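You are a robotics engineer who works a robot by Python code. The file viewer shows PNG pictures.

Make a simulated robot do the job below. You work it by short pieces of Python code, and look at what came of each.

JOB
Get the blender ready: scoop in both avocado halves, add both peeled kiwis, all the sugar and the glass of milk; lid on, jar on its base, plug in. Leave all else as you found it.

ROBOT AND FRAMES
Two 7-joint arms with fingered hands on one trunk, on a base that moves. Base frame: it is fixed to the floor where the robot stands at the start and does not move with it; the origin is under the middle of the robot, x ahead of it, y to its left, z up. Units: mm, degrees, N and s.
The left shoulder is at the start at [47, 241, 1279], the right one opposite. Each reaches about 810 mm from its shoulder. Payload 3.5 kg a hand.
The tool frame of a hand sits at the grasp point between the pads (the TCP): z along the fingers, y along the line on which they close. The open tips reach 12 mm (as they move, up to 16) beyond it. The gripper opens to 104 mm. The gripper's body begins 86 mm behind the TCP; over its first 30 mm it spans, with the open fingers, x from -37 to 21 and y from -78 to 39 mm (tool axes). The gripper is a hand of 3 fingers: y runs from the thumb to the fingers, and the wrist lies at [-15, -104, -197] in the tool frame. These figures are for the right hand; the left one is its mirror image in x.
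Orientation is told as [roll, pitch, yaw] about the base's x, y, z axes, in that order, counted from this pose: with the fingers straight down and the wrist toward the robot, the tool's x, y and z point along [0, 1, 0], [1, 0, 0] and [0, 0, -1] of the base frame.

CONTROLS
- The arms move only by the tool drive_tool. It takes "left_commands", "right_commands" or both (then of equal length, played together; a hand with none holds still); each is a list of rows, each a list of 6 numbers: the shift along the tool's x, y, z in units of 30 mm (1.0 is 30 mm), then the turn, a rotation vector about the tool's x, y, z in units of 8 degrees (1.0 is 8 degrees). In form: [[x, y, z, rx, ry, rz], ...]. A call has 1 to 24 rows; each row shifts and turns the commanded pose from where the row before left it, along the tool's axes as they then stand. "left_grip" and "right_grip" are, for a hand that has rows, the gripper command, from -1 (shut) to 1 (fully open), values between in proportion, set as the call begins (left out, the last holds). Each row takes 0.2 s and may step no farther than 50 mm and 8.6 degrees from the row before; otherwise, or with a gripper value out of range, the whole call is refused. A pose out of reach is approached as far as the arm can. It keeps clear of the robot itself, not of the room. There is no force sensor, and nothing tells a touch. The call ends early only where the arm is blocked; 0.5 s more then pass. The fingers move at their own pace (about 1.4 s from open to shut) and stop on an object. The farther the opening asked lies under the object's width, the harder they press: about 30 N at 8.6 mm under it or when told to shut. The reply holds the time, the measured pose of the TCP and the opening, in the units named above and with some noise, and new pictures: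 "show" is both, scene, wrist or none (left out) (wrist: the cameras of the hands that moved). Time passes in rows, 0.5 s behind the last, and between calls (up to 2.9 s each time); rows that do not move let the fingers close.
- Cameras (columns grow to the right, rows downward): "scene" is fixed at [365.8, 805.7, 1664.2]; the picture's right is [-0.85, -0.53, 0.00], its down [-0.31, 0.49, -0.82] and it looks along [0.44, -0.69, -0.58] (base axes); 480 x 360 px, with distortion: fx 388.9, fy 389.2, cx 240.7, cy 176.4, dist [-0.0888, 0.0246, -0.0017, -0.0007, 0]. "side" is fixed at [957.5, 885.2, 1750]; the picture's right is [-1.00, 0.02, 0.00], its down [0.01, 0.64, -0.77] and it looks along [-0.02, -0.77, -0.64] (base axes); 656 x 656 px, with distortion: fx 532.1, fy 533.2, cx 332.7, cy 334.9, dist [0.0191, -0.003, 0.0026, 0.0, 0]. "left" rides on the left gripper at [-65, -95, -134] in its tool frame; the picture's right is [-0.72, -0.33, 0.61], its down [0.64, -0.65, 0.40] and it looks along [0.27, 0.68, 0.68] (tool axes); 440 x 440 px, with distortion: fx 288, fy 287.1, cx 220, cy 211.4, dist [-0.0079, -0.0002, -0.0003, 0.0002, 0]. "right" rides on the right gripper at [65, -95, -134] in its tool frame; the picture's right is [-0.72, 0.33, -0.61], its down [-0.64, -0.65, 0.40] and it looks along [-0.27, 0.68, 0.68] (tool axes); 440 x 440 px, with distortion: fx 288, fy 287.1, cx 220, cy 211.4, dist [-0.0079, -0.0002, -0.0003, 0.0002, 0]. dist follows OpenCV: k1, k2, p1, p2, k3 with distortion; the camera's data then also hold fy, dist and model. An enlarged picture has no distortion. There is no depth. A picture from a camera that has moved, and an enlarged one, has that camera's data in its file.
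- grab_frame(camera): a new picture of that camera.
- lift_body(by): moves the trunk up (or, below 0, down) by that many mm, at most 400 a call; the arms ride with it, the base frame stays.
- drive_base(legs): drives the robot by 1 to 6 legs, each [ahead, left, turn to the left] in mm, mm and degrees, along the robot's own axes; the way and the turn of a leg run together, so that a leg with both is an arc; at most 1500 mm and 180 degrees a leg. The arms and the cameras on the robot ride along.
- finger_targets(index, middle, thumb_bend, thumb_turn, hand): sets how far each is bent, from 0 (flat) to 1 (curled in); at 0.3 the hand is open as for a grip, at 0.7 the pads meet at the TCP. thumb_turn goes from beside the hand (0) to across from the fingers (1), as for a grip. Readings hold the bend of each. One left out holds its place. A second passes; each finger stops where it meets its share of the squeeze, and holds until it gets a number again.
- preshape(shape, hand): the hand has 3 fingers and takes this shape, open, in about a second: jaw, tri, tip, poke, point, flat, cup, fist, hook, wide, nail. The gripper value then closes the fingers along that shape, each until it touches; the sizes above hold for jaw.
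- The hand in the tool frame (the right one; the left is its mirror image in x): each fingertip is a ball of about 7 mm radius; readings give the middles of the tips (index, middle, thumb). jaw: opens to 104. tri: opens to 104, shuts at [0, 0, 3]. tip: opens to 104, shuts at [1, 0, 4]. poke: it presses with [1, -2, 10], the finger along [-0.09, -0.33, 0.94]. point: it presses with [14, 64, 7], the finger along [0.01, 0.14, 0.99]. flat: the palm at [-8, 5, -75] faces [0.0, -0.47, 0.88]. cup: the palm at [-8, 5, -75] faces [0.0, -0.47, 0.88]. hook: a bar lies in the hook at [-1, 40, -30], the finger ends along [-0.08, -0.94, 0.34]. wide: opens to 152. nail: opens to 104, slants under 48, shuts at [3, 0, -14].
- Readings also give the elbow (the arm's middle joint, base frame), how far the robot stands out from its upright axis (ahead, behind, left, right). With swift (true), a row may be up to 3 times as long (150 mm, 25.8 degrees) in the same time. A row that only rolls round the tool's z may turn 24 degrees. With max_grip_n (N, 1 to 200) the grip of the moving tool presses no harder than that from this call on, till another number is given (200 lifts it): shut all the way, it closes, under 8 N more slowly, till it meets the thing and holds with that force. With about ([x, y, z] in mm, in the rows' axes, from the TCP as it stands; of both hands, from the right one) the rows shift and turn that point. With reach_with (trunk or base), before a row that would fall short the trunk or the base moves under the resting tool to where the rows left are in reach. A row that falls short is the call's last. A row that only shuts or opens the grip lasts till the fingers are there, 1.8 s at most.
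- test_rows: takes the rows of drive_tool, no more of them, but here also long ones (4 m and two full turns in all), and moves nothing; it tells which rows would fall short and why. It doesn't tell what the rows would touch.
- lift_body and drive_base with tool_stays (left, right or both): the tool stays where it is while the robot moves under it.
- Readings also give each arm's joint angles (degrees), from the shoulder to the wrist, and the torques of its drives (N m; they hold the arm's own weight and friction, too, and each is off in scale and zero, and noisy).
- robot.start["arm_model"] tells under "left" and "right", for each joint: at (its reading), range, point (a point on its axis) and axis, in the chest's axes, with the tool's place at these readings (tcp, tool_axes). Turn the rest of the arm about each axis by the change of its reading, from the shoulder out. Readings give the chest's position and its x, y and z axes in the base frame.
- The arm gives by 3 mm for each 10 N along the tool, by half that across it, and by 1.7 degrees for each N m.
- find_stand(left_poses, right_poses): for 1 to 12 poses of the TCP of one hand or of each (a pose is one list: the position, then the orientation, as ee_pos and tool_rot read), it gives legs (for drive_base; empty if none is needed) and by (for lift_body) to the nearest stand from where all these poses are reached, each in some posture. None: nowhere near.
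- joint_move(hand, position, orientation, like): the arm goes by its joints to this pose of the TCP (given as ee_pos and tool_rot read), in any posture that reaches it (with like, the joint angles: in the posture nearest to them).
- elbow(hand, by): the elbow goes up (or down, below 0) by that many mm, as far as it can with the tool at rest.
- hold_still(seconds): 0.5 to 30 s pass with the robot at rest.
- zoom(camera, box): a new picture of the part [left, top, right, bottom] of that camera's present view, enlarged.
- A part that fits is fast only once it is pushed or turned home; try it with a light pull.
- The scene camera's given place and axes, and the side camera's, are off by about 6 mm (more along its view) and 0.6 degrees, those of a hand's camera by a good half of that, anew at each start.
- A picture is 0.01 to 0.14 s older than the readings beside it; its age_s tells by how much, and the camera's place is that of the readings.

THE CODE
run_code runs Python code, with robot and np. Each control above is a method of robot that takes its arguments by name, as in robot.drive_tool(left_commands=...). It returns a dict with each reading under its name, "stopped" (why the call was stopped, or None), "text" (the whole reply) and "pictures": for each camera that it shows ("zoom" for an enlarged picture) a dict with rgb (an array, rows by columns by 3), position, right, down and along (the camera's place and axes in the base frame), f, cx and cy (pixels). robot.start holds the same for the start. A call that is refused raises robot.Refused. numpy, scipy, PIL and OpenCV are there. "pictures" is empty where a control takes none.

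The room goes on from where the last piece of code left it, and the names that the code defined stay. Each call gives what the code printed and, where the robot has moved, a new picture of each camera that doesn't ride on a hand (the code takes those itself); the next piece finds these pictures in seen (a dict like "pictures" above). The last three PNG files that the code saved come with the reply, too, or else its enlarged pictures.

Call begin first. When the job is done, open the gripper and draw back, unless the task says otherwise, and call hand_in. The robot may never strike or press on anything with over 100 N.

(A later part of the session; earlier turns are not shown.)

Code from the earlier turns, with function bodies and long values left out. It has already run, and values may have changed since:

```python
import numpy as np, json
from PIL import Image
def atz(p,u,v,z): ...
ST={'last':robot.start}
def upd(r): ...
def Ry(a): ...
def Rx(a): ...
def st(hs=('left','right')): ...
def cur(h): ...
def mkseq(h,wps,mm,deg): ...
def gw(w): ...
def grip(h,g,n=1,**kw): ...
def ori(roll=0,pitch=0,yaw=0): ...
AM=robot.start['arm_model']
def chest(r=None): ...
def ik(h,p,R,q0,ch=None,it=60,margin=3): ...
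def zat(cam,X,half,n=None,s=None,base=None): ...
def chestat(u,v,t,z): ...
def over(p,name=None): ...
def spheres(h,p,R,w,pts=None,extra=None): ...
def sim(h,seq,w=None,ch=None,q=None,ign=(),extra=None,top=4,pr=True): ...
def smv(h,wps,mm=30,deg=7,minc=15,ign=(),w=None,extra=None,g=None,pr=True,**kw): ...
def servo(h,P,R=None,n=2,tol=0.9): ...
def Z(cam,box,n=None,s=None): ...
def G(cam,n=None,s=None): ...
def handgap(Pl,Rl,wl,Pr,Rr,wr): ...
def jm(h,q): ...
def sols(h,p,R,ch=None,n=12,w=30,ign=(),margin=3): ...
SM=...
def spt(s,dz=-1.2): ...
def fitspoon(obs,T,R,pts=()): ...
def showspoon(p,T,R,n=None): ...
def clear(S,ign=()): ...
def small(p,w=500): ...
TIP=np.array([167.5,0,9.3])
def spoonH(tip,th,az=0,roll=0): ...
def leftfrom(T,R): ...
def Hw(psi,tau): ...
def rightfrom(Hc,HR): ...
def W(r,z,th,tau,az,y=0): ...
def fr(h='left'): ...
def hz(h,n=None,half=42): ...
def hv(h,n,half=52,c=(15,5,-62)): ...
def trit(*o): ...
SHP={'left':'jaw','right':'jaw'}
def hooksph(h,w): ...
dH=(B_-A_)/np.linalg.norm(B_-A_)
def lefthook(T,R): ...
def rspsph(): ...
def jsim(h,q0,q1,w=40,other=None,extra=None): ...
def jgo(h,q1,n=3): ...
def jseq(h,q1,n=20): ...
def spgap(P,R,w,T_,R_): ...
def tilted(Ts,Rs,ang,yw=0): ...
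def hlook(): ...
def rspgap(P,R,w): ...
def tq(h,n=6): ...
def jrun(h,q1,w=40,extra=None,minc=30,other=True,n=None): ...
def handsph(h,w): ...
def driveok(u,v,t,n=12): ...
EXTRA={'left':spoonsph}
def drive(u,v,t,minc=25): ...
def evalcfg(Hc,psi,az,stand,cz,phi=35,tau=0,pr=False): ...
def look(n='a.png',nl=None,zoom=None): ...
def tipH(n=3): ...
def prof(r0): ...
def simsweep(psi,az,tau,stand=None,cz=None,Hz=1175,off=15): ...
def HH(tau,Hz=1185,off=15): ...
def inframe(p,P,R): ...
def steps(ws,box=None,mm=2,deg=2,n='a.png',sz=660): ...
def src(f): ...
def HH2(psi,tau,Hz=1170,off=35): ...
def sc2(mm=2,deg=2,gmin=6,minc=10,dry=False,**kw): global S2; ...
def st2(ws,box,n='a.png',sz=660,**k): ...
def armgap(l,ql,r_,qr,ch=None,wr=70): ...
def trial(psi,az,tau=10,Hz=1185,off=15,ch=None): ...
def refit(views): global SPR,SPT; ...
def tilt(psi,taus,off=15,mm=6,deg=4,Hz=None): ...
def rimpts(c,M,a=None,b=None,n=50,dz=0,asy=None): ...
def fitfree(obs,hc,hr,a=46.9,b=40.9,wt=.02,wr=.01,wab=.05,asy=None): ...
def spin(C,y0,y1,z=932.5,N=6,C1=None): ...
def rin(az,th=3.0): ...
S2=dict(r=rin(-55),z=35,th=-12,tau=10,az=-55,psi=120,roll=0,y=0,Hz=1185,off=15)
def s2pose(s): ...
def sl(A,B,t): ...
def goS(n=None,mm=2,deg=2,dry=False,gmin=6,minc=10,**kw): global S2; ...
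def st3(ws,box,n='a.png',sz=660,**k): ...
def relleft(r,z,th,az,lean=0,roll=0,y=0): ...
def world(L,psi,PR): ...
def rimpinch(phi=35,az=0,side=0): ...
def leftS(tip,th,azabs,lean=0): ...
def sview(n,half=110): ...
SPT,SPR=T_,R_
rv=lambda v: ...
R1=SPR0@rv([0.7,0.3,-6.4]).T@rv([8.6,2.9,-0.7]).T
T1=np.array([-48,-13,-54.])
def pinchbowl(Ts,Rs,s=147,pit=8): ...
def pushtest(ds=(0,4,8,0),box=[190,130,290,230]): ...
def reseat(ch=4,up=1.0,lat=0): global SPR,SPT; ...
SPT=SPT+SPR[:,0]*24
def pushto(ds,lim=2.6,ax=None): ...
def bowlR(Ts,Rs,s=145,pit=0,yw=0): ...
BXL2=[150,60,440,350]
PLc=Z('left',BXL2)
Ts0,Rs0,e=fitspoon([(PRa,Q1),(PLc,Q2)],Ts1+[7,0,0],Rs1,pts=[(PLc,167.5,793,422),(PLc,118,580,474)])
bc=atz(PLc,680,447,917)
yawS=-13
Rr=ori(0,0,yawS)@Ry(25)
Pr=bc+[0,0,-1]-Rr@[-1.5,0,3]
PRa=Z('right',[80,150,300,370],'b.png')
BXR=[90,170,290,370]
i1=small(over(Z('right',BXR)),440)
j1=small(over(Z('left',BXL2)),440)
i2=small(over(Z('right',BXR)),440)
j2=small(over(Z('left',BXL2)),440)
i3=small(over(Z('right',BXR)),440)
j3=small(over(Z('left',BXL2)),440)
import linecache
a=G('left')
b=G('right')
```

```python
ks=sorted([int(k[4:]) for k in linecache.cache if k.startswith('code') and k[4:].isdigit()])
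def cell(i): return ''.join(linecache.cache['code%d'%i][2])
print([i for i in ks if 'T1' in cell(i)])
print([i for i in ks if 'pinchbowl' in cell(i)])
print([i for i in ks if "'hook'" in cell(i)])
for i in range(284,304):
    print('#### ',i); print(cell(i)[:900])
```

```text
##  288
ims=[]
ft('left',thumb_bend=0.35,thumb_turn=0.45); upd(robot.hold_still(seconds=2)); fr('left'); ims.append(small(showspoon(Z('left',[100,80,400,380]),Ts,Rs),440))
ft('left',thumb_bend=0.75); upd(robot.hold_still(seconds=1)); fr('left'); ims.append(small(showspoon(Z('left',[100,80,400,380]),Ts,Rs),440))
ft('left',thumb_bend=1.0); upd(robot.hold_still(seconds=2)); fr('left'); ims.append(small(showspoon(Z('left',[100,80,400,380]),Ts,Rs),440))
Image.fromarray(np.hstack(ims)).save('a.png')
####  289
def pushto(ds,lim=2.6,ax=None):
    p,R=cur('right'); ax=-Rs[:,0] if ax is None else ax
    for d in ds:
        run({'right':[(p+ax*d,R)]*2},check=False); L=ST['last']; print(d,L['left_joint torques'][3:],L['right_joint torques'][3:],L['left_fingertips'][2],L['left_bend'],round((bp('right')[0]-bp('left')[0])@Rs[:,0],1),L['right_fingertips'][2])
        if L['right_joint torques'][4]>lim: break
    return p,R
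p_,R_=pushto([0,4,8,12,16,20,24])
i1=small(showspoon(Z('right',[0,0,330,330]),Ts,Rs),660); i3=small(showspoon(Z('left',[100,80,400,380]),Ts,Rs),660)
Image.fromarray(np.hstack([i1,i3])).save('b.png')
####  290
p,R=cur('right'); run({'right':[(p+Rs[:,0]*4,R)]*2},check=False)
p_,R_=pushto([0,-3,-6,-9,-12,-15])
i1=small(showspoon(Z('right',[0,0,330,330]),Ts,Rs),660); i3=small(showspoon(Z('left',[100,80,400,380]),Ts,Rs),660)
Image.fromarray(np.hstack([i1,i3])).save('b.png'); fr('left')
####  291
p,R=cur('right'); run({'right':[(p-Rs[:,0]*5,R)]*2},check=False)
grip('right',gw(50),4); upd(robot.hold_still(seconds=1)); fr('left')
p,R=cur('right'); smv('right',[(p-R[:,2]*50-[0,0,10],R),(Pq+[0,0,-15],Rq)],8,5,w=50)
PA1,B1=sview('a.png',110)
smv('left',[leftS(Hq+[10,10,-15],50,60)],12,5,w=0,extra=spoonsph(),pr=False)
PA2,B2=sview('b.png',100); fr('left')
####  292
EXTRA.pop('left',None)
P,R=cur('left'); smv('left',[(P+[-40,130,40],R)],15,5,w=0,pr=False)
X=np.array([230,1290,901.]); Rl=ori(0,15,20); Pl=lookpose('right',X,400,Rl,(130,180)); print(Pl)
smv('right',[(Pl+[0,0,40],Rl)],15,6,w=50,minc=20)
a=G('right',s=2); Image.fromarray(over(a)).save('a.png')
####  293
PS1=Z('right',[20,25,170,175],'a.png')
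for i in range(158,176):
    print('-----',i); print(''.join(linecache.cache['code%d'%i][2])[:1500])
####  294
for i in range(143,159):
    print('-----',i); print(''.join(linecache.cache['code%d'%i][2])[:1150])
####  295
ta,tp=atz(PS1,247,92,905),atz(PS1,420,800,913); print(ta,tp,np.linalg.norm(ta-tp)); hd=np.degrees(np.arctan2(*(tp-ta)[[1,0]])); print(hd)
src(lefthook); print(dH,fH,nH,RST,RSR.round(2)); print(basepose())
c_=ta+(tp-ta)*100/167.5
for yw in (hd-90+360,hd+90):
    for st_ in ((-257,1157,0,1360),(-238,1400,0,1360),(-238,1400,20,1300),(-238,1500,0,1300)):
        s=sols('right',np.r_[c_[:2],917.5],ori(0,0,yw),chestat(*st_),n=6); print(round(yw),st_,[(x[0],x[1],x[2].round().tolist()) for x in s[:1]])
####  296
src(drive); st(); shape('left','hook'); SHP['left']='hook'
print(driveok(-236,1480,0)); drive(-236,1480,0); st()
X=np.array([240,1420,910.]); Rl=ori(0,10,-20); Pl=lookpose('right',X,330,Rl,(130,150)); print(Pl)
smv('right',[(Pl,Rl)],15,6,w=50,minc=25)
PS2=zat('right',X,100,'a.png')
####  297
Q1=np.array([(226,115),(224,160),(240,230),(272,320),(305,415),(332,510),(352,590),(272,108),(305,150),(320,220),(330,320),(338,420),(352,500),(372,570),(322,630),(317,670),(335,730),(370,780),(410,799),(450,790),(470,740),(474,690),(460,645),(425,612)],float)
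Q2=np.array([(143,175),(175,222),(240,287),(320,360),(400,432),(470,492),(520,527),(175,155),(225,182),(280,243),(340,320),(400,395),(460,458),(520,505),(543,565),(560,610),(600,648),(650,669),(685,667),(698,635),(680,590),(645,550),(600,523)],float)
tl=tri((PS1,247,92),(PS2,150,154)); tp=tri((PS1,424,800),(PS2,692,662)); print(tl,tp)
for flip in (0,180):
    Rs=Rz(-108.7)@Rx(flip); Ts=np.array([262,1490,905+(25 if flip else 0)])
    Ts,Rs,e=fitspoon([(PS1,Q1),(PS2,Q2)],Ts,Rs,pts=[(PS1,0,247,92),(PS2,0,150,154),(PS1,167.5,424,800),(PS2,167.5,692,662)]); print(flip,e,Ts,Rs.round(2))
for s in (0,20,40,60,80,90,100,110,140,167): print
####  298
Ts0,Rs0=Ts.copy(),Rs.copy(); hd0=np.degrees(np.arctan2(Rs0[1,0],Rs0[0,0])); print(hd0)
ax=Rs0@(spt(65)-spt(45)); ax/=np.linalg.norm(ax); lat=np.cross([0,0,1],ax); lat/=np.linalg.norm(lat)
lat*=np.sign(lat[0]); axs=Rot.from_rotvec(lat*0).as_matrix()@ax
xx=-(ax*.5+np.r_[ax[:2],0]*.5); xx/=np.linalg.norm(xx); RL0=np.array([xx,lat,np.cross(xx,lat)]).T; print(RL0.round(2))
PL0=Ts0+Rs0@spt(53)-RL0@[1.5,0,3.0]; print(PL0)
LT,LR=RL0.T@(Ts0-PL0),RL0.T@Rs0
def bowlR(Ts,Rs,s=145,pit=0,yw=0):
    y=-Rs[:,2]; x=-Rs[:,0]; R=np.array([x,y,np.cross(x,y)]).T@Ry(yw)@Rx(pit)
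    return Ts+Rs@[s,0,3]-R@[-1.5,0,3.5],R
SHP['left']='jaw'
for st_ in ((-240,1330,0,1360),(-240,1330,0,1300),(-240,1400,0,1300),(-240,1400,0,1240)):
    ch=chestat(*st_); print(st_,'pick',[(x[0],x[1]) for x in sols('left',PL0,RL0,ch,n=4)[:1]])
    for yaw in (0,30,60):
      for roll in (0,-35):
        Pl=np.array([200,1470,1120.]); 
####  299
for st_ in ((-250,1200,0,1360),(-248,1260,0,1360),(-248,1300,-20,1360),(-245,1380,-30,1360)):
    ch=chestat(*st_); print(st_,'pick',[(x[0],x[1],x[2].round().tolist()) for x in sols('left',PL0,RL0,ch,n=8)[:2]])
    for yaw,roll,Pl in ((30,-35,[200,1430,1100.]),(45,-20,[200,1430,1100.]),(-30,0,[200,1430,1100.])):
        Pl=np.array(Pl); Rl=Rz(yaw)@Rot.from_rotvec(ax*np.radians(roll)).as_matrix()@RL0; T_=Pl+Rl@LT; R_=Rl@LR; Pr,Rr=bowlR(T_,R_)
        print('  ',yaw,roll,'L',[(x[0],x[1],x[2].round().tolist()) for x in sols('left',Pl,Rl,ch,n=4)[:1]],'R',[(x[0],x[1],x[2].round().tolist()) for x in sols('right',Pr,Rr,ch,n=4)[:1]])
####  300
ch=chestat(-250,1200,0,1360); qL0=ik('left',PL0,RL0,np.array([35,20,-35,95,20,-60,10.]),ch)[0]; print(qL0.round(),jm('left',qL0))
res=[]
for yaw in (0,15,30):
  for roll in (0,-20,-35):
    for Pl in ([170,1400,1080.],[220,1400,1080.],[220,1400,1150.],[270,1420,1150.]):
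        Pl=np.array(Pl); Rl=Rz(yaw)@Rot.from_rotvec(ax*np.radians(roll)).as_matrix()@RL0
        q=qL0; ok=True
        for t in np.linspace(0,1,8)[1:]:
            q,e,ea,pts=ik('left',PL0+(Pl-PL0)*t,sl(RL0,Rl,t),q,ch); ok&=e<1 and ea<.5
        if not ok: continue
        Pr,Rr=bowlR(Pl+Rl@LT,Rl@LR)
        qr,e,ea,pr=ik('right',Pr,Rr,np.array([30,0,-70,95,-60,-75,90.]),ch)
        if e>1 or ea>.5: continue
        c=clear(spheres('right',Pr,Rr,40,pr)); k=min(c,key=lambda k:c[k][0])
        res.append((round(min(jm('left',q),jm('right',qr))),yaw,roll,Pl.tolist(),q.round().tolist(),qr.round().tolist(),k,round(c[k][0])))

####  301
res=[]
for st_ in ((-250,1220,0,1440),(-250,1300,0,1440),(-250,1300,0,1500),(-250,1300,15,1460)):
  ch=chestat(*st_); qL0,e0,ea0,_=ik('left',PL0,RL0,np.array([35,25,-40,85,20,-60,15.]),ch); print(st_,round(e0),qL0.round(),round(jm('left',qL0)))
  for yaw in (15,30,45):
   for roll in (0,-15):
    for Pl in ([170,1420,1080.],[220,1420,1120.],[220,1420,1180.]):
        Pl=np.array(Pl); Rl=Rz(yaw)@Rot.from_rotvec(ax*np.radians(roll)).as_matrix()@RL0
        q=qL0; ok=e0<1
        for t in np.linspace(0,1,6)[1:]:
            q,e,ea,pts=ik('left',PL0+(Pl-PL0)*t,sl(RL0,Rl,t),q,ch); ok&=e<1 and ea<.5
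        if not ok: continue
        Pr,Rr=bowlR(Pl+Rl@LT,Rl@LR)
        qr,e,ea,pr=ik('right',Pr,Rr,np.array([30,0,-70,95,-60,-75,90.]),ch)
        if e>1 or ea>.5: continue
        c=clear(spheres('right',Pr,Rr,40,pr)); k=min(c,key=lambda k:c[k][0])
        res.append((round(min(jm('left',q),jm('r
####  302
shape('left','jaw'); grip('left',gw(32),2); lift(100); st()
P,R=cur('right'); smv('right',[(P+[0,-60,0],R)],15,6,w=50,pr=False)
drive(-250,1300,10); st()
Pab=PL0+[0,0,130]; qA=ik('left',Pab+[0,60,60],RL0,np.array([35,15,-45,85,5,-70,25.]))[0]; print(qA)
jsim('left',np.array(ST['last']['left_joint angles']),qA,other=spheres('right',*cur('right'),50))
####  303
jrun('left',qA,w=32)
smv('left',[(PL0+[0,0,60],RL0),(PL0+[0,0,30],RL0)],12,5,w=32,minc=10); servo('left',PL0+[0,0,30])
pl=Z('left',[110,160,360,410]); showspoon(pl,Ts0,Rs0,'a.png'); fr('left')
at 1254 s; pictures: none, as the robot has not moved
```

```python
grip('right',-1,3,max_grip_n=11); fr('right')
BXR2=[20,110,320,410]
i1=small(over(Z('right',BXR2)),660)
grip('left',gw(36),5); upd(robot.hold_still(seconds=.6)); fr('left'); fr('right')
PRa=Z('right',BXR2); PLc=Z('left',BXL2)
Image.fromarray(np.hstack([i1,small(over(PRa),660)])).save('a.png'); Image.fromarray(over(PLc)).save('b.png')
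```

```text
0.0 [[4.7, 6.1, 2.9], [-11.8, 3.6, 4.1], [0.5, -6.2, 2.1]] [0.71, 0.71, 0.71, 1.0]
  dev left [-2.5 -2.1  2.5] 1.2
36.3 [[-5.8, 25.1, 4.0], [10.9, 24.7, 4.6], [-0.2, -25.2, 2.8]] [0.56, 0.57, 0.56, 1.0]
0.0 [[5.4, 6.5, 3.4], [-11.8, 3.6, 4.1], [0.8, -5.8, 3.1]] [0.7, 0.71, 0.7, 1.0]
at 1257 s; pictures: scene, side, a.png, b.png
```

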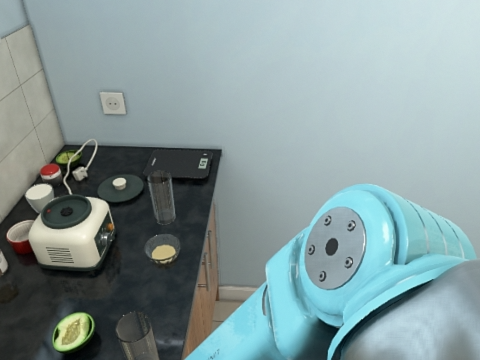

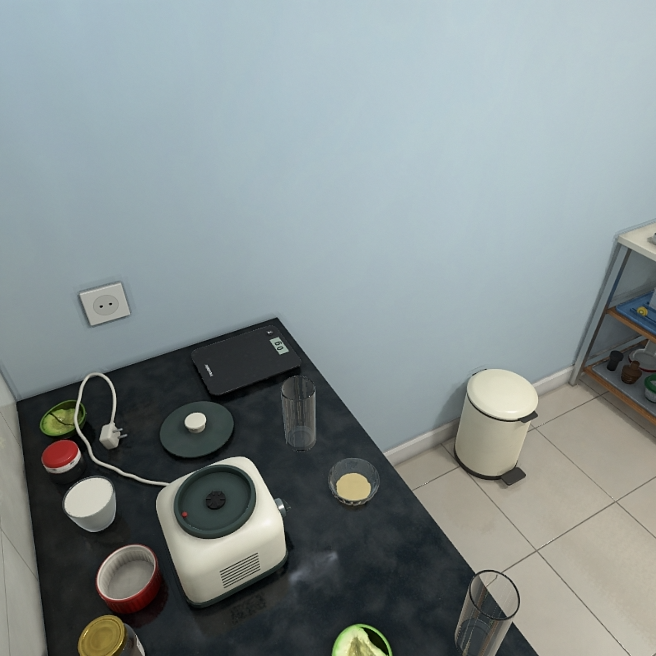

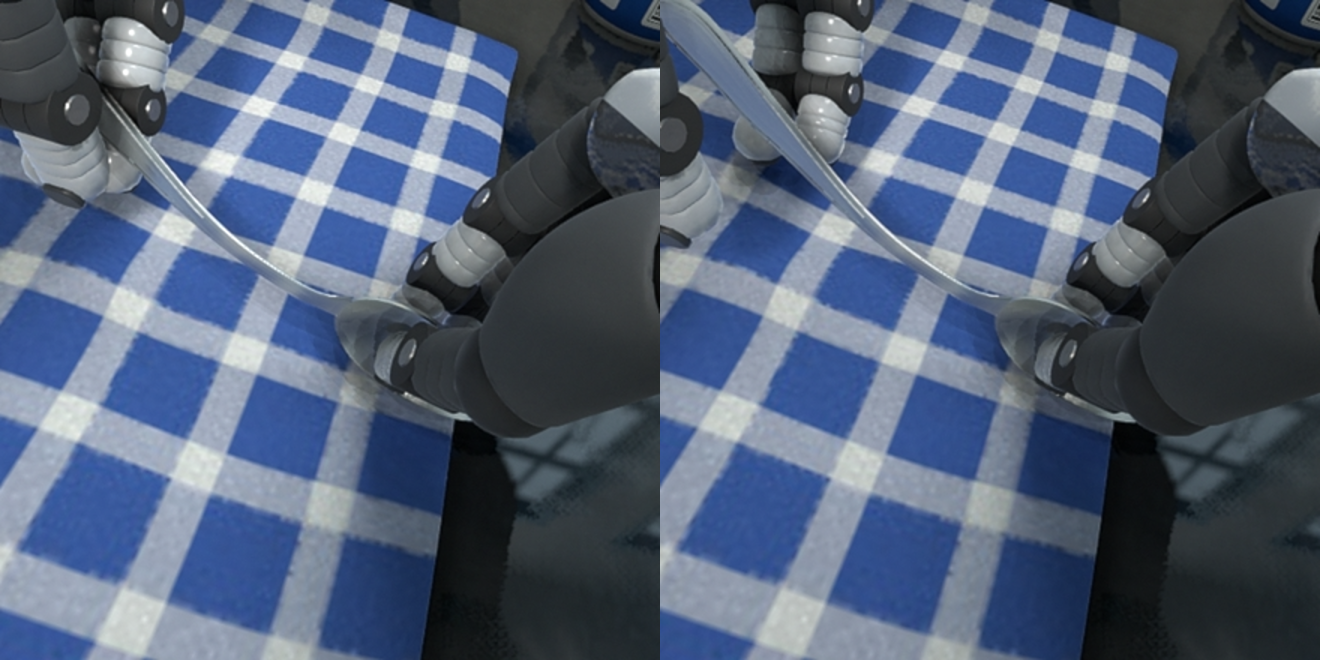

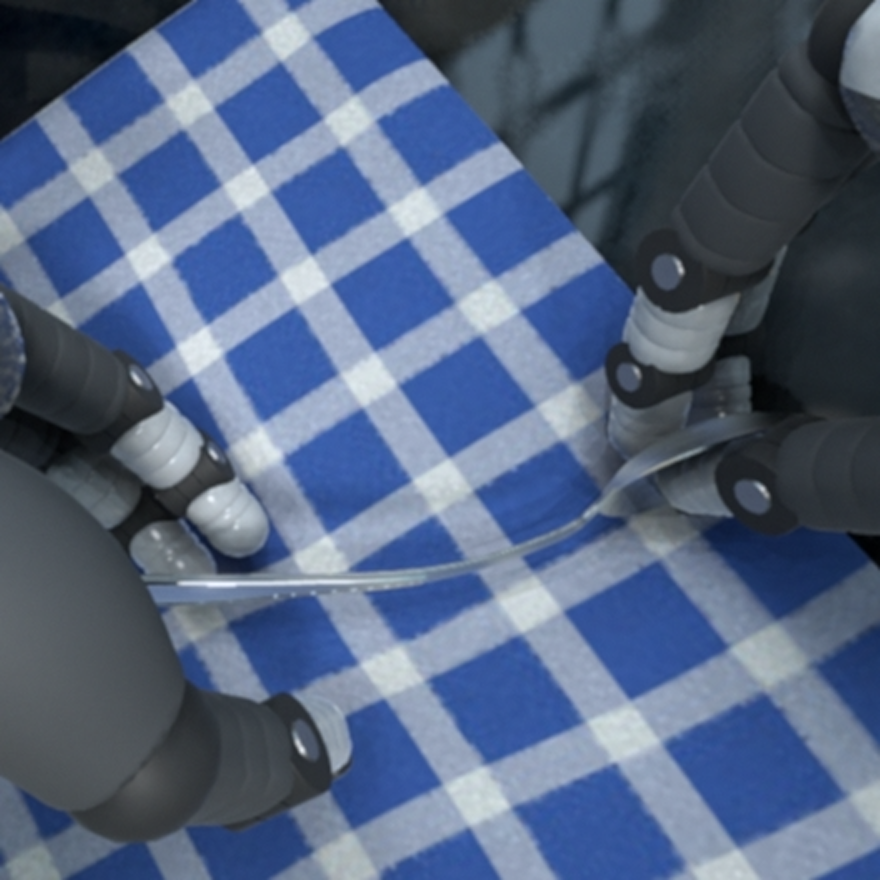

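```python
P,R=cur('left')
smv('left',[(P-R[:,2]*60,R)],8,4,w=36,minc=15)
PL_a=G('left',s=2)
P2=P-R[:,2]*60+np.array([-50,30,70.])
smv('left',[(P2,R)],12,4,w=36,minc=15)
PRa=Z('right',[0,70,320,390],'a.png'); 
PLc=zat('left',np.array([235,1410,935.]),100,'b.png'); st()
```

```text
left ikerr 4.4 q [ 60.4  -6.6 -43.4  11.3  47.4 -55.2   2.8] elb [   5.2 1532.8 1329.3] [('counter', (21, 0, 19)), ('bigbowl', (48, 7, 13)), ('rack3', (62, 0, 36)), ('rack2', (67, 0, 36))]
  dev left [-3.8 -2.   2.7] 1.2
left ikerr 0.1 q [ 49.2  19.4 -51.7  69.7  50.4 -76.9  27.8] elb [ -53.8 1657.5 1281.2] [('bigbowl', (56, 0, 13)), ('rack3', (64, 7, 16)), ('rack4', (66, 4, 13)), ('rack2', (71, 7, 19))]
  dev left [-3.9 -0.3  1.6] 1.2
t 1261.4 base [-249.9 1294.     9.9] chest [-245.7 1299.5 1461. ] trunk [-554.0, 200.0]
left [ 218.9 1499.  1063.3] rpy [-12.2  22.6  -3.6] w 36.6 jaw q [ 47.9  20.4 -50.9  72.3  49.6 -76.7  28.3] elb [ -62.4 1659.1 1278.5]
right [ 228.  1361.4  919.1] rpy [ 25.3   0.3 -13.1] w 0.0 jaw q [ 32.1  10.5 -71.8  65.2  -8.8 -47.5 110.9] elb [ -17.1 1067.8 1206. ]
at 1261 s; pictures: scene, side, a.png, b.png
```

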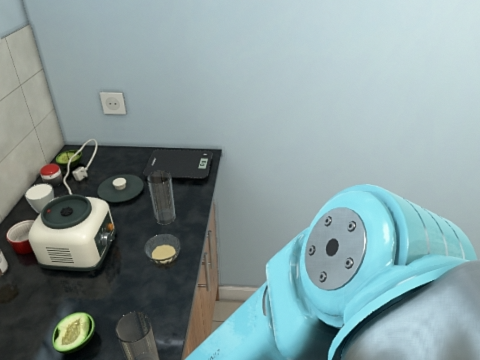

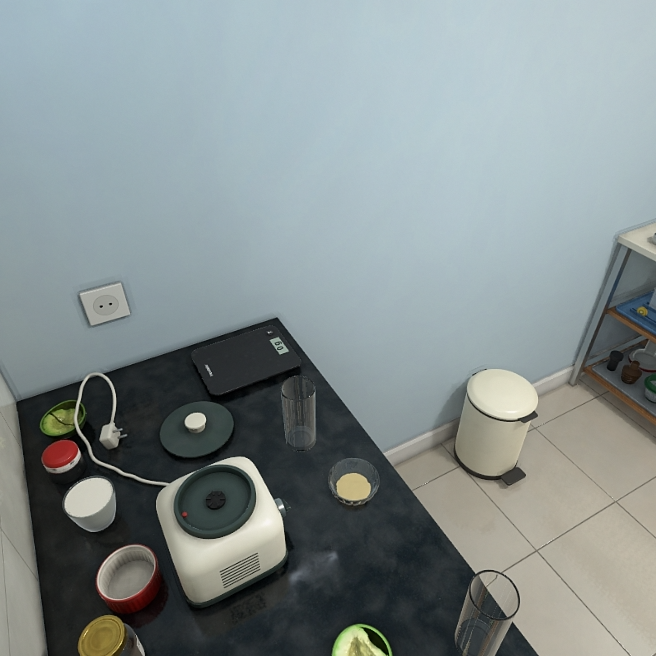

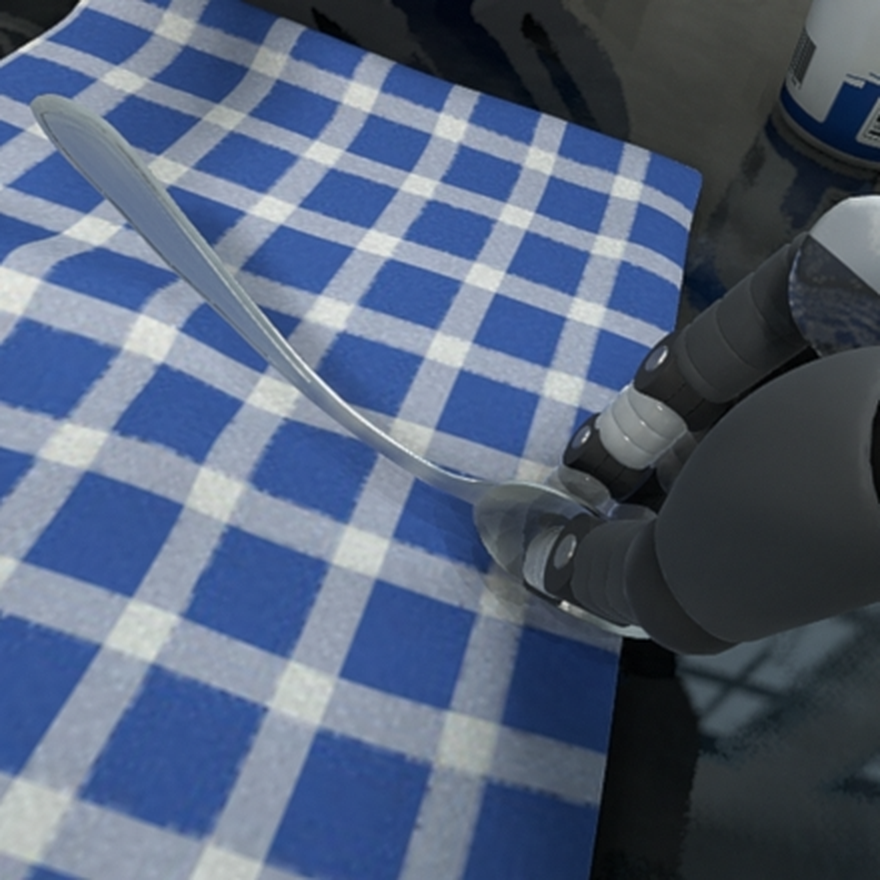

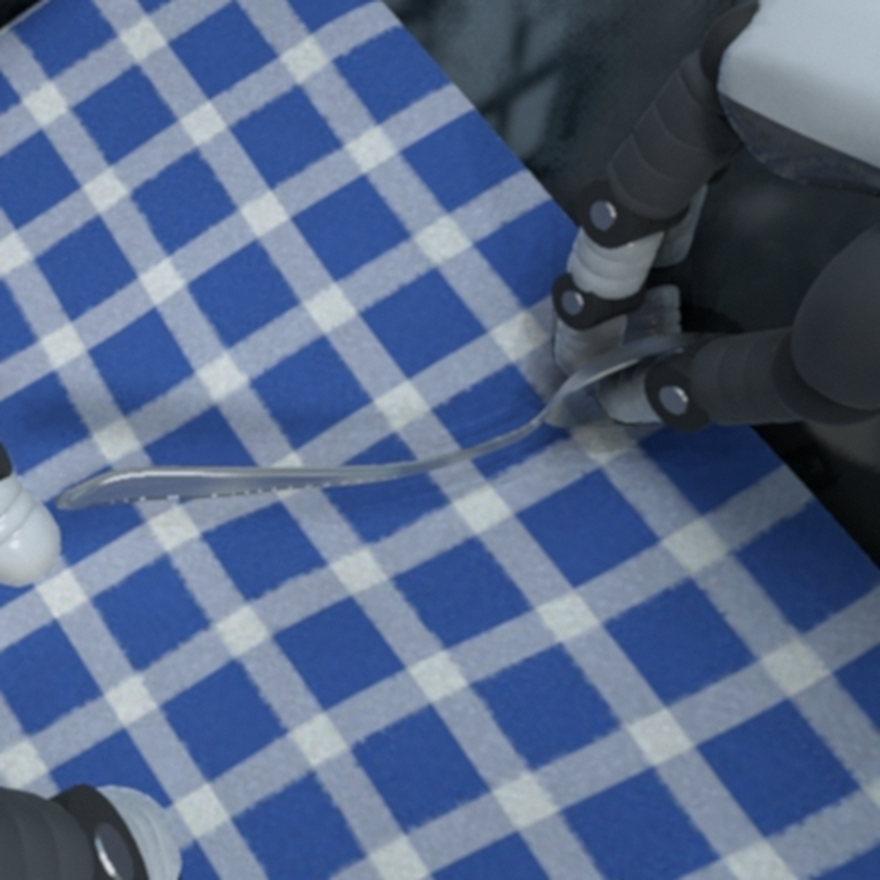

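```python
Q1=np.array([(33,112),(60,152),(100,192),(160,258),(215,310),(270,365),(330,417),(400,465),(450,494),(55,96),(100,118),(145,165),(200,232),(260,312),(320,382),(380,432),(440,468),(480,480),(520,483),(560,495),(595,513),(474,520),(490,555),(520,582)],float)
Q2=np.array([(90,507),(160,500),(240,494),(320,487),(400,477),(470,459),(520,438),(110,472),(180,467),(260,467),(340,467),(410,463),(470,448),(520,427),(560,390),(595,358),(640,338),(690,333),(600,424)],float)
Ts0,Rs0,e=fitspoon([(PRa,Q1),(PLc,Q2)],Ts0,Rs0,pts=[(PRa,0,35,101),(PLc,0,58,503),(PRa,118,478,490),(PLc,118,543,418)]); print(e)
RST,RSR=PRa['R'].T@(Ts0-PRa['P']),PRa['R'].T@Rs0; print(RST,RSR.round(2),'TCP in spoon',RSR.T@(-RST))
print([(RSR.T@(np.array(t)-RST)).round(1) for t in ST['last']['right_fingertips']])
Image.fromarray(np.hstack([small(showspoon(PRa,Ts0,Rs0),660),small(showspoon(PLc,Ts0,Rs0),660)])).save('a.png')
print(SM.round(1).tolist()); print(R1.round(3)); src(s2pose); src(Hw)
```

```text
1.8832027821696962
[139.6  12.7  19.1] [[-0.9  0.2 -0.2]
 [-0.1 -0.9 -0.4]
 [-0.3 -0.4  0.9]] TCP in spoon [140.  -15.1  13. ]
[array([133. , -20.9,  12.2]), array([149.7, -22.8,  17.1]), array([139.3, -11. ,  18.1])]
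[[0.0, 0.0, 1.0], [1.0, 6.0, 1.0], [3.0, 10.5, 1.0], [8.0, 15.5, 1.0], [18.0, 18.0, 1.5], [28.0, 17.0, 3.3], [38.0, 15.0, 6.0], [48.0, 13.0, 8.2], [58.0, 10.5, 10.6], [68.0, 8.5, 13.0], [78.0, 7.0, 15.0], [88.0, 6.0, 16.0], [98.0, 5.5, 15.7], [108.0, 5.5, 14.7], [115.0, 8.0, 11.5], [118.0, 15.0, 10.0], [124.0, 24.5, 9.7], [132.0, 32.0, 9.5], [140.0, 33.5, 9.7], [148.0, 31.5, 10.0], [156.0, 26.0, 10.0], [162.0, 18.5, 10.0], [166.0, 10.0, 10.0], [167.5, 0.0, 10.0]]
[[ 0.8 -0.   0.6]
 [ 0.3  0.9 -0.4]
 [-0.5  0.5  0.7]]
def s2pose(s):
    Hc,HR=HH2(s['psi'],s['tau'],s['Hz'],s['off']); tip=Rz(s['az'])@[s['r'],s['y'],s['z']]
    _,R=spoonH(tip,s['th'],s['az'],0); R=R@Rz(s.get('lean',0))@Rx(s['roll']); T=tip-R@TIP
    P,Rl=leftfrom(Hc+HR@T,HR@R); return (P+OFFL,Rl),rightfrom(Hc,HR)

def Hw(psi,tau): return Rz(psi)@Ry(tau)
at 1261 s; pictures: a.png
```

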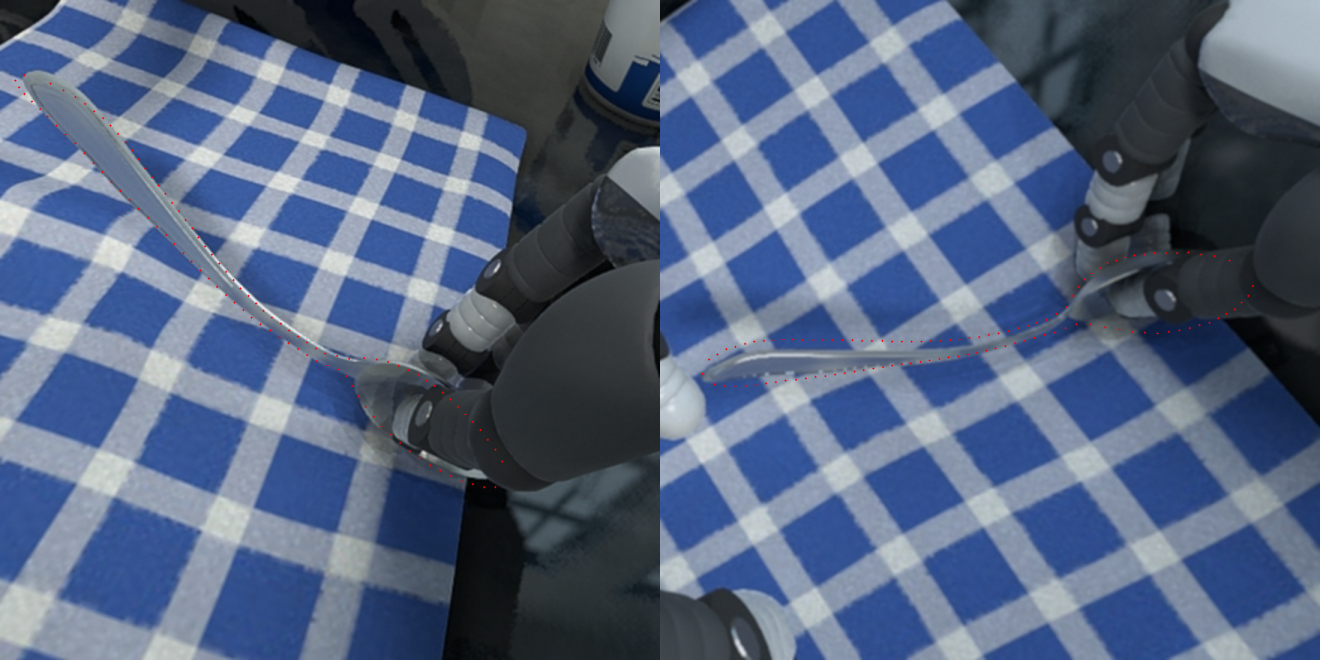

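```python
Ri=PRa['R']@np.array([[-1,0,0],[0,0,-1],[0,-1,0.]]).T; print(np.linalg.det(Ri))
best=None
for rx in (-20,0,20):
    R_=Ri@Rx(rx); T_=PRa['P']+PRa['R']@[-1.5,0,3.5]-R_@[143,0,3]
    T_,R_,e=fitspoon([(PRa,Q1),(PLc,Q2)],T_,R_,pts=[(PRa,0,35,101),(PLc,0,58,503),(PRa,118,478,490),(PLc,118,543,418)]); print(rx,e)
    if best is None or e<best[0]: best=(e,T_,R_)
_,Ts0,Rs0=best
RST,RSR=PRa['R'].T@(Ts0-PRa['P']),PRa['R'].T@Rs0; print(RST,RSR.round(2).tolist(),'TCP in spoon',RSR.T@(-RST))
print([(RSR.T@(np.array(t)-RST)).round(1) for t in ST['last']['right_fingertips']])
Image.fromarray(np.hstack([small(showspoon(PRa,Ts0,Rs0),660),small(showspoon(PLc,Ts0,Rs0),660)])).save('a.png'); print(R1.round(3).tolist())
```

```text
0.9999999999999994
-20 1.1934096765523468
0 1.1934104194018291
20 1.195082841626855
[139.4  11.9  19.2] [[-0.99, 0.12, 0.08], [-0.07, 0.15, -0.99], [-0.13, -0.98, -0.14]] TCP in spoon [141.2   0.7   2.7]
[array([135. ,  -1.1,  -3.7]), array([152.1,  -4.2,  -2.3]), array([140.4,  -3.1,   8.1])]
[[0.794, -0.046, 0.606], [0.32, 0.88, -0.351], [-0.517, 0.473, 0.713]]
at 1261 s; pictures: a.png
```

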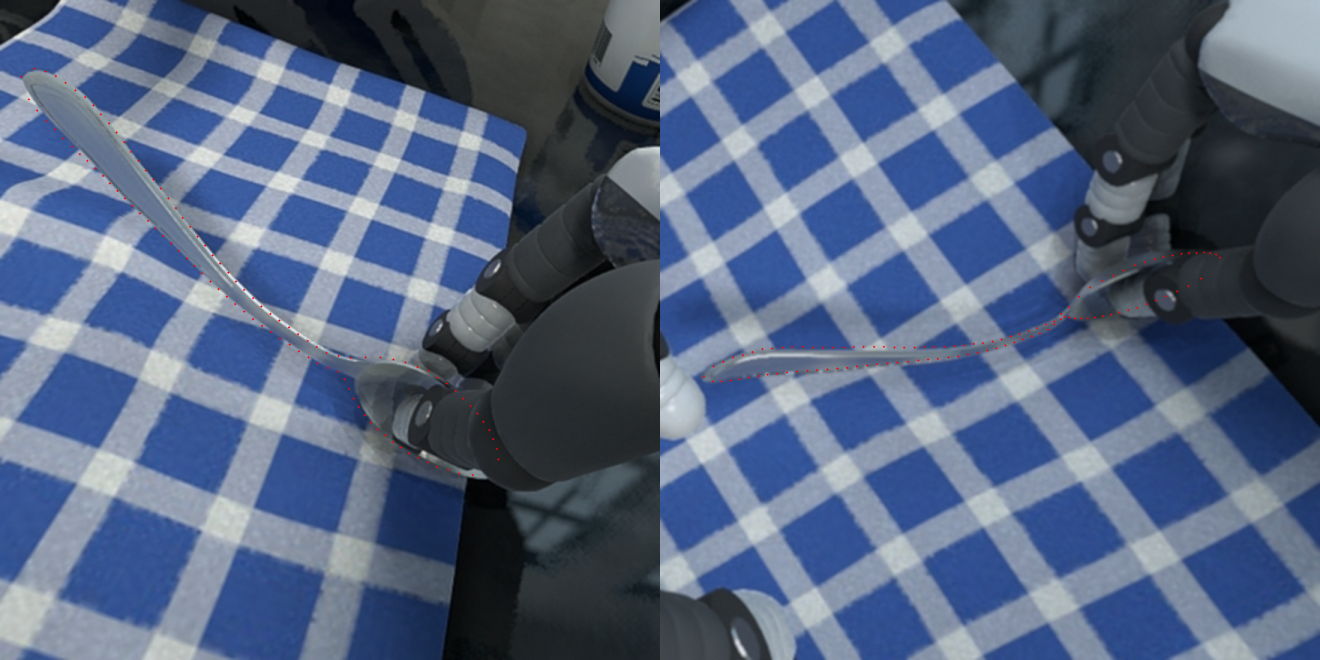

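```python
SPT,SPR=T1.copy(),R1.copy(); SHP['left']='hook'
def rfromsp(T,R): Rr=R@RSR.T; return T-Rr@RST,Rr
def rspsph(): return np.array([np.r_[RST+RSR@spt(s_,-4 if s_>120 else -1),r] for s_,r in((5,8),(22,9),(45,7),(70,5),(85,4),(100,4),(115,6),(130,14),(143,16),(157,11))])
import time; t0=time.time(); res=[]
qL0=np.array([40,30,-50,90,0,-30,0.]); qR0=np.array([32,20,-70,80,-10,-45,60.])
for st_ in ((-250,1294,10,1360),(-250,1294,10,1260),(-250,1350,10,1300)):
  ch=chestat(*st_)
  for th in (10,35,60):
    for az in (20,50,80):
      for ro in (-30,0,30):
        for tip in ([190,1400,980.],[240,1400,1020.]):
            T,R=spoonH(tip,th,az,ro); l=leftfrom(T,R); r=rfromsp(T,R)
            cl=min(v[0] for v in clear(spheres('left',*l,10)).values()); cr=min(v[0] for v in clear(spheres('right',*r,10)).values())
            if min(cl,cr)<20: continue
            ql,e,ea,pl=ik('left',*l,qL0,ch,it=30)
            if e>1 or ea>.5: continue
            qr,e,ea,pr_=ik('right',*r,qR0,ch,it=30)
            if e>1 or ea>.5: continue
            cl=min(v[0] for v in clear(spheres('left',*l,10,pl)).values()); cr=min(v[0] for v in clear(spheres('right',*r,10,pr_)).values())
            res.append((round(min(jm('left',ql),jm('right',qr),cl/2,cr/2)),st_,th,az,ro,tip,round(cl),round(cr),ql.round().tolist(),qr.round().tolist()))
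for x in sorted(res,key=lambda x:-x[0])[:14]: print(x)
print(time.time()-t0,AM['left']['range'])
```

```text
0.7293729782104492 [[-66.0, 170.0], [-23.0, 147.0], [-147.0, 147.0], [2.0, 144.0], [-164.0, 164.0], [-115.0, 115.0], [-172.0, 172.0]]
at 1261 s; pictures: none, as the robot has not moved
```

```python
for th in (0,20,45,70,90):
  for az in (0,35,70,100):
    T,R=spoonH([200,1400,1000.],th,az,0); l=leftfrom(T,R); r=rfromsp(T,R)
    cl=min((round(v[0]),k) for k,v in clear(spheres('left',*l,10)).items()); cr=min((round(v[0]),k) for k,v in clear(spheres('right',*r,10)).items())
    sl_=sols('left',*l,chestat(-250,1294,10,1360),n=3); sr=sols('right',*r,chestat(-250,1294,10,1360),n=3)
    print(th,az,cl,cr,'Lz',l[1][:,2].round(1),'Rz',r[1][:,2].round(1),[(x[0],x[1],x[2].round().tolist()) for x in sl_[:1]],[(x[0],x[1],x[2].round().tolist()) for x in sr[:1]])
```

```text
0 0 (5, 'rack3') (28, 'counter') Lz [-0.7 -0.5  0.5] Rz [0.1 1.  0.1] [(8, 7, [50.0, 1.0, -35.0, 32.0, -54.0, 107.0, -157.0])] [(40, 31, [49.0, 23.0, -107.0, 80.0, 100.0, 59.0, 52.0])]
0 35 (7, 'rack1') (-15, 'jar') Lz [-0.3 -0.8  0.5] Rz [-0.5  0.9  0.1] [(26, 8, [22.0, 3.0, -16.0, 75.0, -70.0, 72.0, -145.0])] [(19, -13, [63.0, 14.0, -128.0, 52.0, 66.0, 63.0, 107.0])]
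0 70 (54, 'rack0') (-54, 'jar') Lz [ 0.2 -0.8  0.5] Rz [-0.9  0.5  0.1] [(49, 47, [37.0, 29.0, -72.0, 94.0, -115.0, -23.0, -77.0])] []
0 100 (96, 'jhandle') (16, 'yog') Lz [ 0.6 -0.6  0.5] Rz [-1.  -0.   0.1] [(45, 87, [50.0, 22.0, -95.0, 96.0, 116.0, 65.0, 59.0])] []
20 0 (-11, 'rack3') (40, 'jhandle') Lz [-0.5 -0.5  0.7] Rz [0.2 1.  0.1] [] [(45, 73, [50.0, 28.0, -102.0, 91.0, 118.0, 46.0, 48.0])]
20 35 (-16, 'rack1') (-15, 'jar') Lz [-0.1 -0.7  0.7] Rz [-0.4  0.9  0.1] [(32, -14, [29.0, 10.0, -28.0, 65.0, -46.0, 64.0, -140.0])] [(18, -13, [71.0, 19.0, -129.0, 66.0, 67.0, 45.0, 118.0])]
20 70 (26, 'rack0') (-54, 'jar') Lz [ 0.3 -0.6  0.7] Rz [-0.9  0.5  0.1] [(42, 23, [35.0, 30.0, -69.0, 89.0, -122.0, -32.0, -52.0])] []
20 100 (106, 'rack0') (16, 'yog') Lz [ 0.6 -0.4  0.7] Rz [-1.  -0.   0.1] [(42, 75, [49.0, 25.0, -96.0, 94.0, 109.0, 73.0, 82.0])] []
45 0 (-20, 'rack3') (38, 'jhandle') Lz [-0.1 -0.5  0.9] Rz [ 0.2  1.  -0. ] [] [(10, 95, [52.0, 31.0, -96.0, 97.0, 154.0, 33.0, 35.0])]
45 35 (-38, 'rack1') (-29, 'jar') Lz [ 0.2 -0.5  0.9] Rz [-0.4  0.9 -0. ] [(29, -37, [33.0, 6.0, -26.0, 49.0, -37.0, 66.0, -127.0])] [(43, -27, [47.0, 26.0, -71.0, 72.0, 121.0, -29.0, 45.0])]
45 70 (4, 'rack0') (-33, 'jar') Lz [ 0.4 -0.3  0.9] Rz [-0.9  0.5 -0. ] [(27, -4, [58.0, 29.0, -107.0, 81.0, 90.0, 66.0, 145.0])] []
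45 100 (59, 'rack0') (48, 'yog') Lz [ 0.5 -0.1  0.9] Rz [-1.  0. -0.] [(35, 81, [10.0, 12.0, -42.0, 89.0, -117.0, -44.0, -64.0])] []
70 0 (-20, 'rack3') (39, 'jhandle') Lz [ 0.2 -0.5  0.8] Rz [ 0.2  1.  -0.1] [] [(20, 58, [18.0, 13.0, -34.0, 96.0, -144.0, 52.0, -53.0])]
70 35 (-42, 'rack3') (-35, 'jar') Lz [ 0.5 -0.2  0.8] Rz [-0.4  0.9 -0.1] [(28, -45, [57.0, 9.0, -111.0, 30.0, 62.0, 74.0, -136.0])] [(36, -33, [74.0, 21.0, -111.0, 66.0, -27.0, 30.0, -122.0])]
70 70 (-42, 'rack1') (-7, 'jhandle') Lz [0.5 0.1 0.8] Rz [-0.9  0.5 -0.1] [(7, 4, [11.0, -16.0, 11.0, 71.0, -55.0, 47.0, -120.0])] []
70 100 (11, 'rack2') (53, 'counter') Lz [0.4 0.3 0.8] Rz [-1.  -0.  -0.1] [(31, 48, [8.0, 8.0, -38.0, 80.0, -121.0, -53.0, -36.0])] []
90 0 (-22, 'rack3') (14, 'jhandle') Lz [ 0.5 -0.5  0.7] Rz [ 0.1  1.  -0.1] [] [(31, 25, [23.0, 10.0, -30.0, 89.0, -133.0, 67.0, -47.0])]
90 35 (-41, 'rack3') (-29, 'jhandle') Lz [ 0.7 -0.1  0.7] Rz [-0.5  0.9 -0.1] [] [(27, -18, [46.0, 4.0, -36.0, 53.0, -109.0, 81.0, -90.0])]
90 70 (-39, 'rack1') (25, 'jhandle') Lz [0.6 0.3 0.7] Rz [-0.9  0.5 -0.1] [(6, 10, [12.0, -17.0, 14.0, 63.0, -48.0, 45.0, -112.0])] []
90 100 (11, 'rack2') (46, 'counter') Lz [0.4 0.6 0.7] Rz [-1.  -0.  -0.1] [(26, 23, [9.0, 3.0, -36.0, 71.0, -120.0, -59.0, -15.0])] []
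at 1261 s; pictures: none, as the robot has not moved
```

```python
res=[]
for st_ in ((-250,1294,10,1460),(-250,1294,10,1360),(-250,1294,10,1280)):
  ch=chestat(*st_)
  for th in (45,70,90):
    for az in (15,35,55):
      for ro in (-30,0,30):
        for tip in ([130,1350,1130.],[190,1350,1160.],[130,1350,1190.]):
            T,R=spoonH(tip,th,az,ro); l=leftfrom(T,R); r=rfromsp(T,R)
            cl=min(v[0] for v in clear(spheres('left',*l,10)).values()); cr=min(v[0] for v in clear(spheres('right',*r,10)).values())
            if min(cl,cr)<25: continue
            a=sols('left',*l,ch,n=3); b=sols('right',*r,ch,n=3)
            if not a or not b: continue
            res.append((min(a[0][0],b[0][0],a[0][1]/1.5,b[0][1]/1.5),st_,th,az,ro,tip,round(cl),round(cr),a[0][2].round().tolist(),b[0][2].round().tolist()))
for x in sorted(res,key=lambda x:-x[0])[:22]: print(x)
```

```text
(50, (-250, 1294, 10, 1460), 70, 15, -30, [130, 1350, 1190.0], 120, 82, [62.0, 30.0, -88.0, 87.0, 19.0, 14.0, -121.0], [42.0, 42.0, -72.0, 94.0, -36.0, 30.0, -119.0])
(44.0, (-250, 1294, 10, 1460), 90, 35, -30, [130, 1350, 1190.0], 122, 64, [41.0, 31.0, -66.0, 95.0, 17.0, -7.0, -114.0], [60.0, 32.0, -88.0, 74.0, -27.0, 58.0, -107.0])
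(42, (-250, 1294, 10, 1360), 45, 35, 0, [190, 1350, 1160.0], 117, 47, [41.0, 19.0, -45.0, 87.0, -24.0, 30.0, -116.0], [30.0, 20.0, -22.0, 102.0, -103.0, 69.0, -98.0])
(41, (-250, 1294, 10, 1460), 90, 15, -30, [130, 1350, 1190.0], 76, 86, [72.0, 25.0, -106.0, 79.0, 40.0, 22.0, -114.0], [61.0, 43.0, -98.0, 94.0, -10.0, 28.0, -116.0])
(40, (-250, 1294, 10, 1360), 45, 55, 0, [190, 1350, 1160.0], 124, 55, [28.0, 17.0, -37.0, 102.0, -37.0, 9.0, -117.0], [62.0, 33.0, -66.0, 81.0, -55.0, 57.0, -127.0])
(38.666666666666664, (-250, 1294, 10, 1460), 70, 35, -30, [130, 1350, 1190.0], 154, 56, [39.0, 31.0, -62.0, 102.0, 0.0, -11.0, -119.0], [47.0, 30.0, -68.0, 73.0, -41.0, 61.0, -119.0])
(38, (-250, 1294, 10, 1460), 45, 15, -30, [130, 1350, 1190.0], 167, 74, [38.0, 26.0, -55.0, 98.0, 116.0, -18.0, 100.0], [24.0, 33.0, -46.0, 92.0, -55.0, 40.0, -134.0])
(38, (-250, 1294, 10, 1460), 45, 35, 0, [130, 1350, 1190.0], 145, 98, [23.0, 17.0, -37.0, 90.0, -33.0, 37.0, -118.0], [16.0, 20.0, -23.0, 106.0, -107.0, 63.0, -105.0])
(36, (-250, 1294, 10, 1460), 70, 35, 0, [130, 1350, 1190.0], 111, 95, [21.0, 14.0, -35.0, 83.0, -27.0, 35.0, -105.0], [26.0, 20.0, -28.0, 101.0, -108.0, 79.0, -81.0])
(35, (-250, 1294, 10, 1460), 90, 15, 0, [130, 1350, 1190.0], 85, 104, [38.0, 15.0, -57.0, 61.0, -6.0, 48.0, -92.0], [27.0, 25.0, -34.0, 109.0, -113.0, 78.0, -44.0])
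(34, (-250, 1294, 10, 1460), 45, 35, 0, [130, 1350, 1130.0], 89, 62, [19.0, 11.0, -31.0, 79.0, -38.0, 49.0, -122.0], [42.0, 41.0, -74.0, 97.0, -69.0, 21.0, -120.0])
(34, (-250, 1294, 10, 1360), 45, 15, -30, [130, 1350, 1190.0], 167, 74, [69.0, 36.0, -78.0, 110.0, 16.0, -1.0, -134.0], [15.0, 12.0, -13.0, 110.0, -93.0, 67.0, -101.0])
(34, (-250, 1294, 10, 1360), 90, 35, -30, [130, 1350, 1190.0], 122, 64, [43.0, 31.0, -54.0, 110.0, 37.0, -26.0, -131.0], [58.0, 38.0, -68.0, 91.0, -44.0, 59.0, -82.0])
(34, (-250, 1294, 10, 1280), 45, 35, 0, [190, 1350, 1160.0], 117, 47, [54.0, 26.0, -53.0, 98.0, -11.0, 17.0, -116.0], [39.0, 20.0, -20.0, 110.0, -104.0, 76.0, -85.0])
(33, (-250, 1294, 10, 1460), 45, 15, 0, [130, 1350, 1130.0], 91, 76, [34.0, 10.0, -43.0, 59.0, -30.0, 68.0, -120.0], [0.0, 17.0, -23.0, 111.0, -128.0, 45.0, -95.0])
(33, (-250, 1294, 10, 1460), 45, 55, 0, [130, 1350, 1190.0], 156, 99, [8.0, 10.0, -26.0, 104.0, -51.0, 23.0, -117.0], [47.0, 34.0, -62.0, 88.0, -64.0, 53.0, -128.0])
(33, (-250, 1294, 10, 1360), 70, 15, -30, [130, 1350, 1190.0], 120, 82, [79.0, 35.0, -92.0, 101.0, 45.0, 5.0, -134.0], [16.0, 11.0, -11.0, 111.0, -98.0, 76.0, -74.0])
(33, (-250, 1294, 10, 1360), 90, 15, -30, [130, 1350, 1190.0], 76, 86, [87.0, 31.0, -106.0, 94.0, 50.0, 13.0, -115.0], [77.0, 50.0, -101.0, 111.0, -15.0, 21.0, -99.0])
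(32, (-250, 1294, 10, 1460), 70, 15, 0, [130, 1350, 1130.0], 59, 72, [61.0, 11.0, -115.0, 46.0, 53.0, 74.0, -134.0], [10.0, 19.0, -26.0, 108.0, -127.0, 65.0, -69.0])
(32, (-250, 1294, 10, 1360), 45, 55, 0, [130, 1350, 1130.0], 104, 56, [69.0, 38.0, -104.0, 112.0, 96.0, 51.0, 135.0], [54.0, 38.0, -66.0, 96.0, -62.0, 49.0, -122.0])
(32, (-250, 1294, 10, 1360), 70, 15, 0, [190, 1350, 1160.0], 86, 46, [78.0, 16.0, -110.0, 60.0, 55.0, 61.0, -128.0], [30.0, 17.0, -22.0, 112.0, -122.0, 82.0, -57.0])
(32, (-250, 1294, 10, 1360), 70, 35, 0, [130, 1350, 1130.0], 57, 60, [25.0, 19.0, -39.0, 93.0, -21.0, 26.0, -105.0], [30.0, 20.0, -26.0, 108.0, -108.0, 83.0, -74.0])
at 1261 s; pictures: none, as the robot has not moved
```

```python
tipH=np.array([175,1365,1160.]); Th,Rh=spoonH(tipH,55,30,0); lH=leftfrom(Th,Rh); rH=rfromsp(Th,Rh)
ch=chestat(-250,1294,10,1400)
P,R=cur('right')
wr=[(P+[0,0,40],R),(P+[-50,25,150],R),(P+[-60,25,260],sl(R,rH[1],.3)),rH]
sq=mkseq('right',wr,12,4); print(len(sq)); sim('right',sq,w=0,extra=rspsph()); sim('right',sq,w=0,extra=rspsph(),ch=ch)
for c_ in (chest(),ch):
  for d in (-150,-100,0):
    print(d,[(x[0],x[1],x[2].round().tolist()) for x in sols('left',lH[0]+lH[1]@(dH*d),lH[1],c_,n=6)[:2]])
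print(lH[0],lH[0]+lH[1]@(dH*-150))
```

```text
38
right ikerr 0.3 q [ 26.1  22.8 -33.8  93.   75.1 -56.9  83.8] elb [ -25.3  990.  1214.4] [('counter', (10, 0, 49)), ('jhandle', (19, 3, 10)), ('jar', (68, 0, 10)), ('rack3', (77, 7, 41))]
right ikerr 0.3 q [ 26.2  16.5 -23.5 101.9  66.9 -70.7  91.8] elb [ -21.5 1014.  1144.7] [('counter', (10, 0, 49)), ('jhandle', (19, 3, 10)), ('jar', (68, 0, 10)), ('rack3', (77, 7, 41))]
-150 []
-100 []
0 [(32, 100, [33.0, 9.0, -35.0, 62.0, -29.0, 54.0, -115.0]), (24, 100, [29.0, 1.0, -20.0, 62.0, -49.0, 59.0, -106.0])]
-150 []
-100 [(32, 122, [55.0, 9.0, -43.0, 42.0, -19.0, 58.0, -110.0]), (25, 122, [51.0, 2.0, -21.0, 42.0, -45.0, 62.0, -102.0])]
0 [(40, 95, [36.0, 17.0, -42.0, 77.0, -23.0, 42.0, -111.0]), (29, 91, [29.0, 6.0, -23.0, 77.0, -50.0, 50.0, -95.0])]
[ 274.3 1382.2 1291.9] [ 407.4 1437.7 1333.3]
at 1261 s; pictures: none, as the robot has not moved
```

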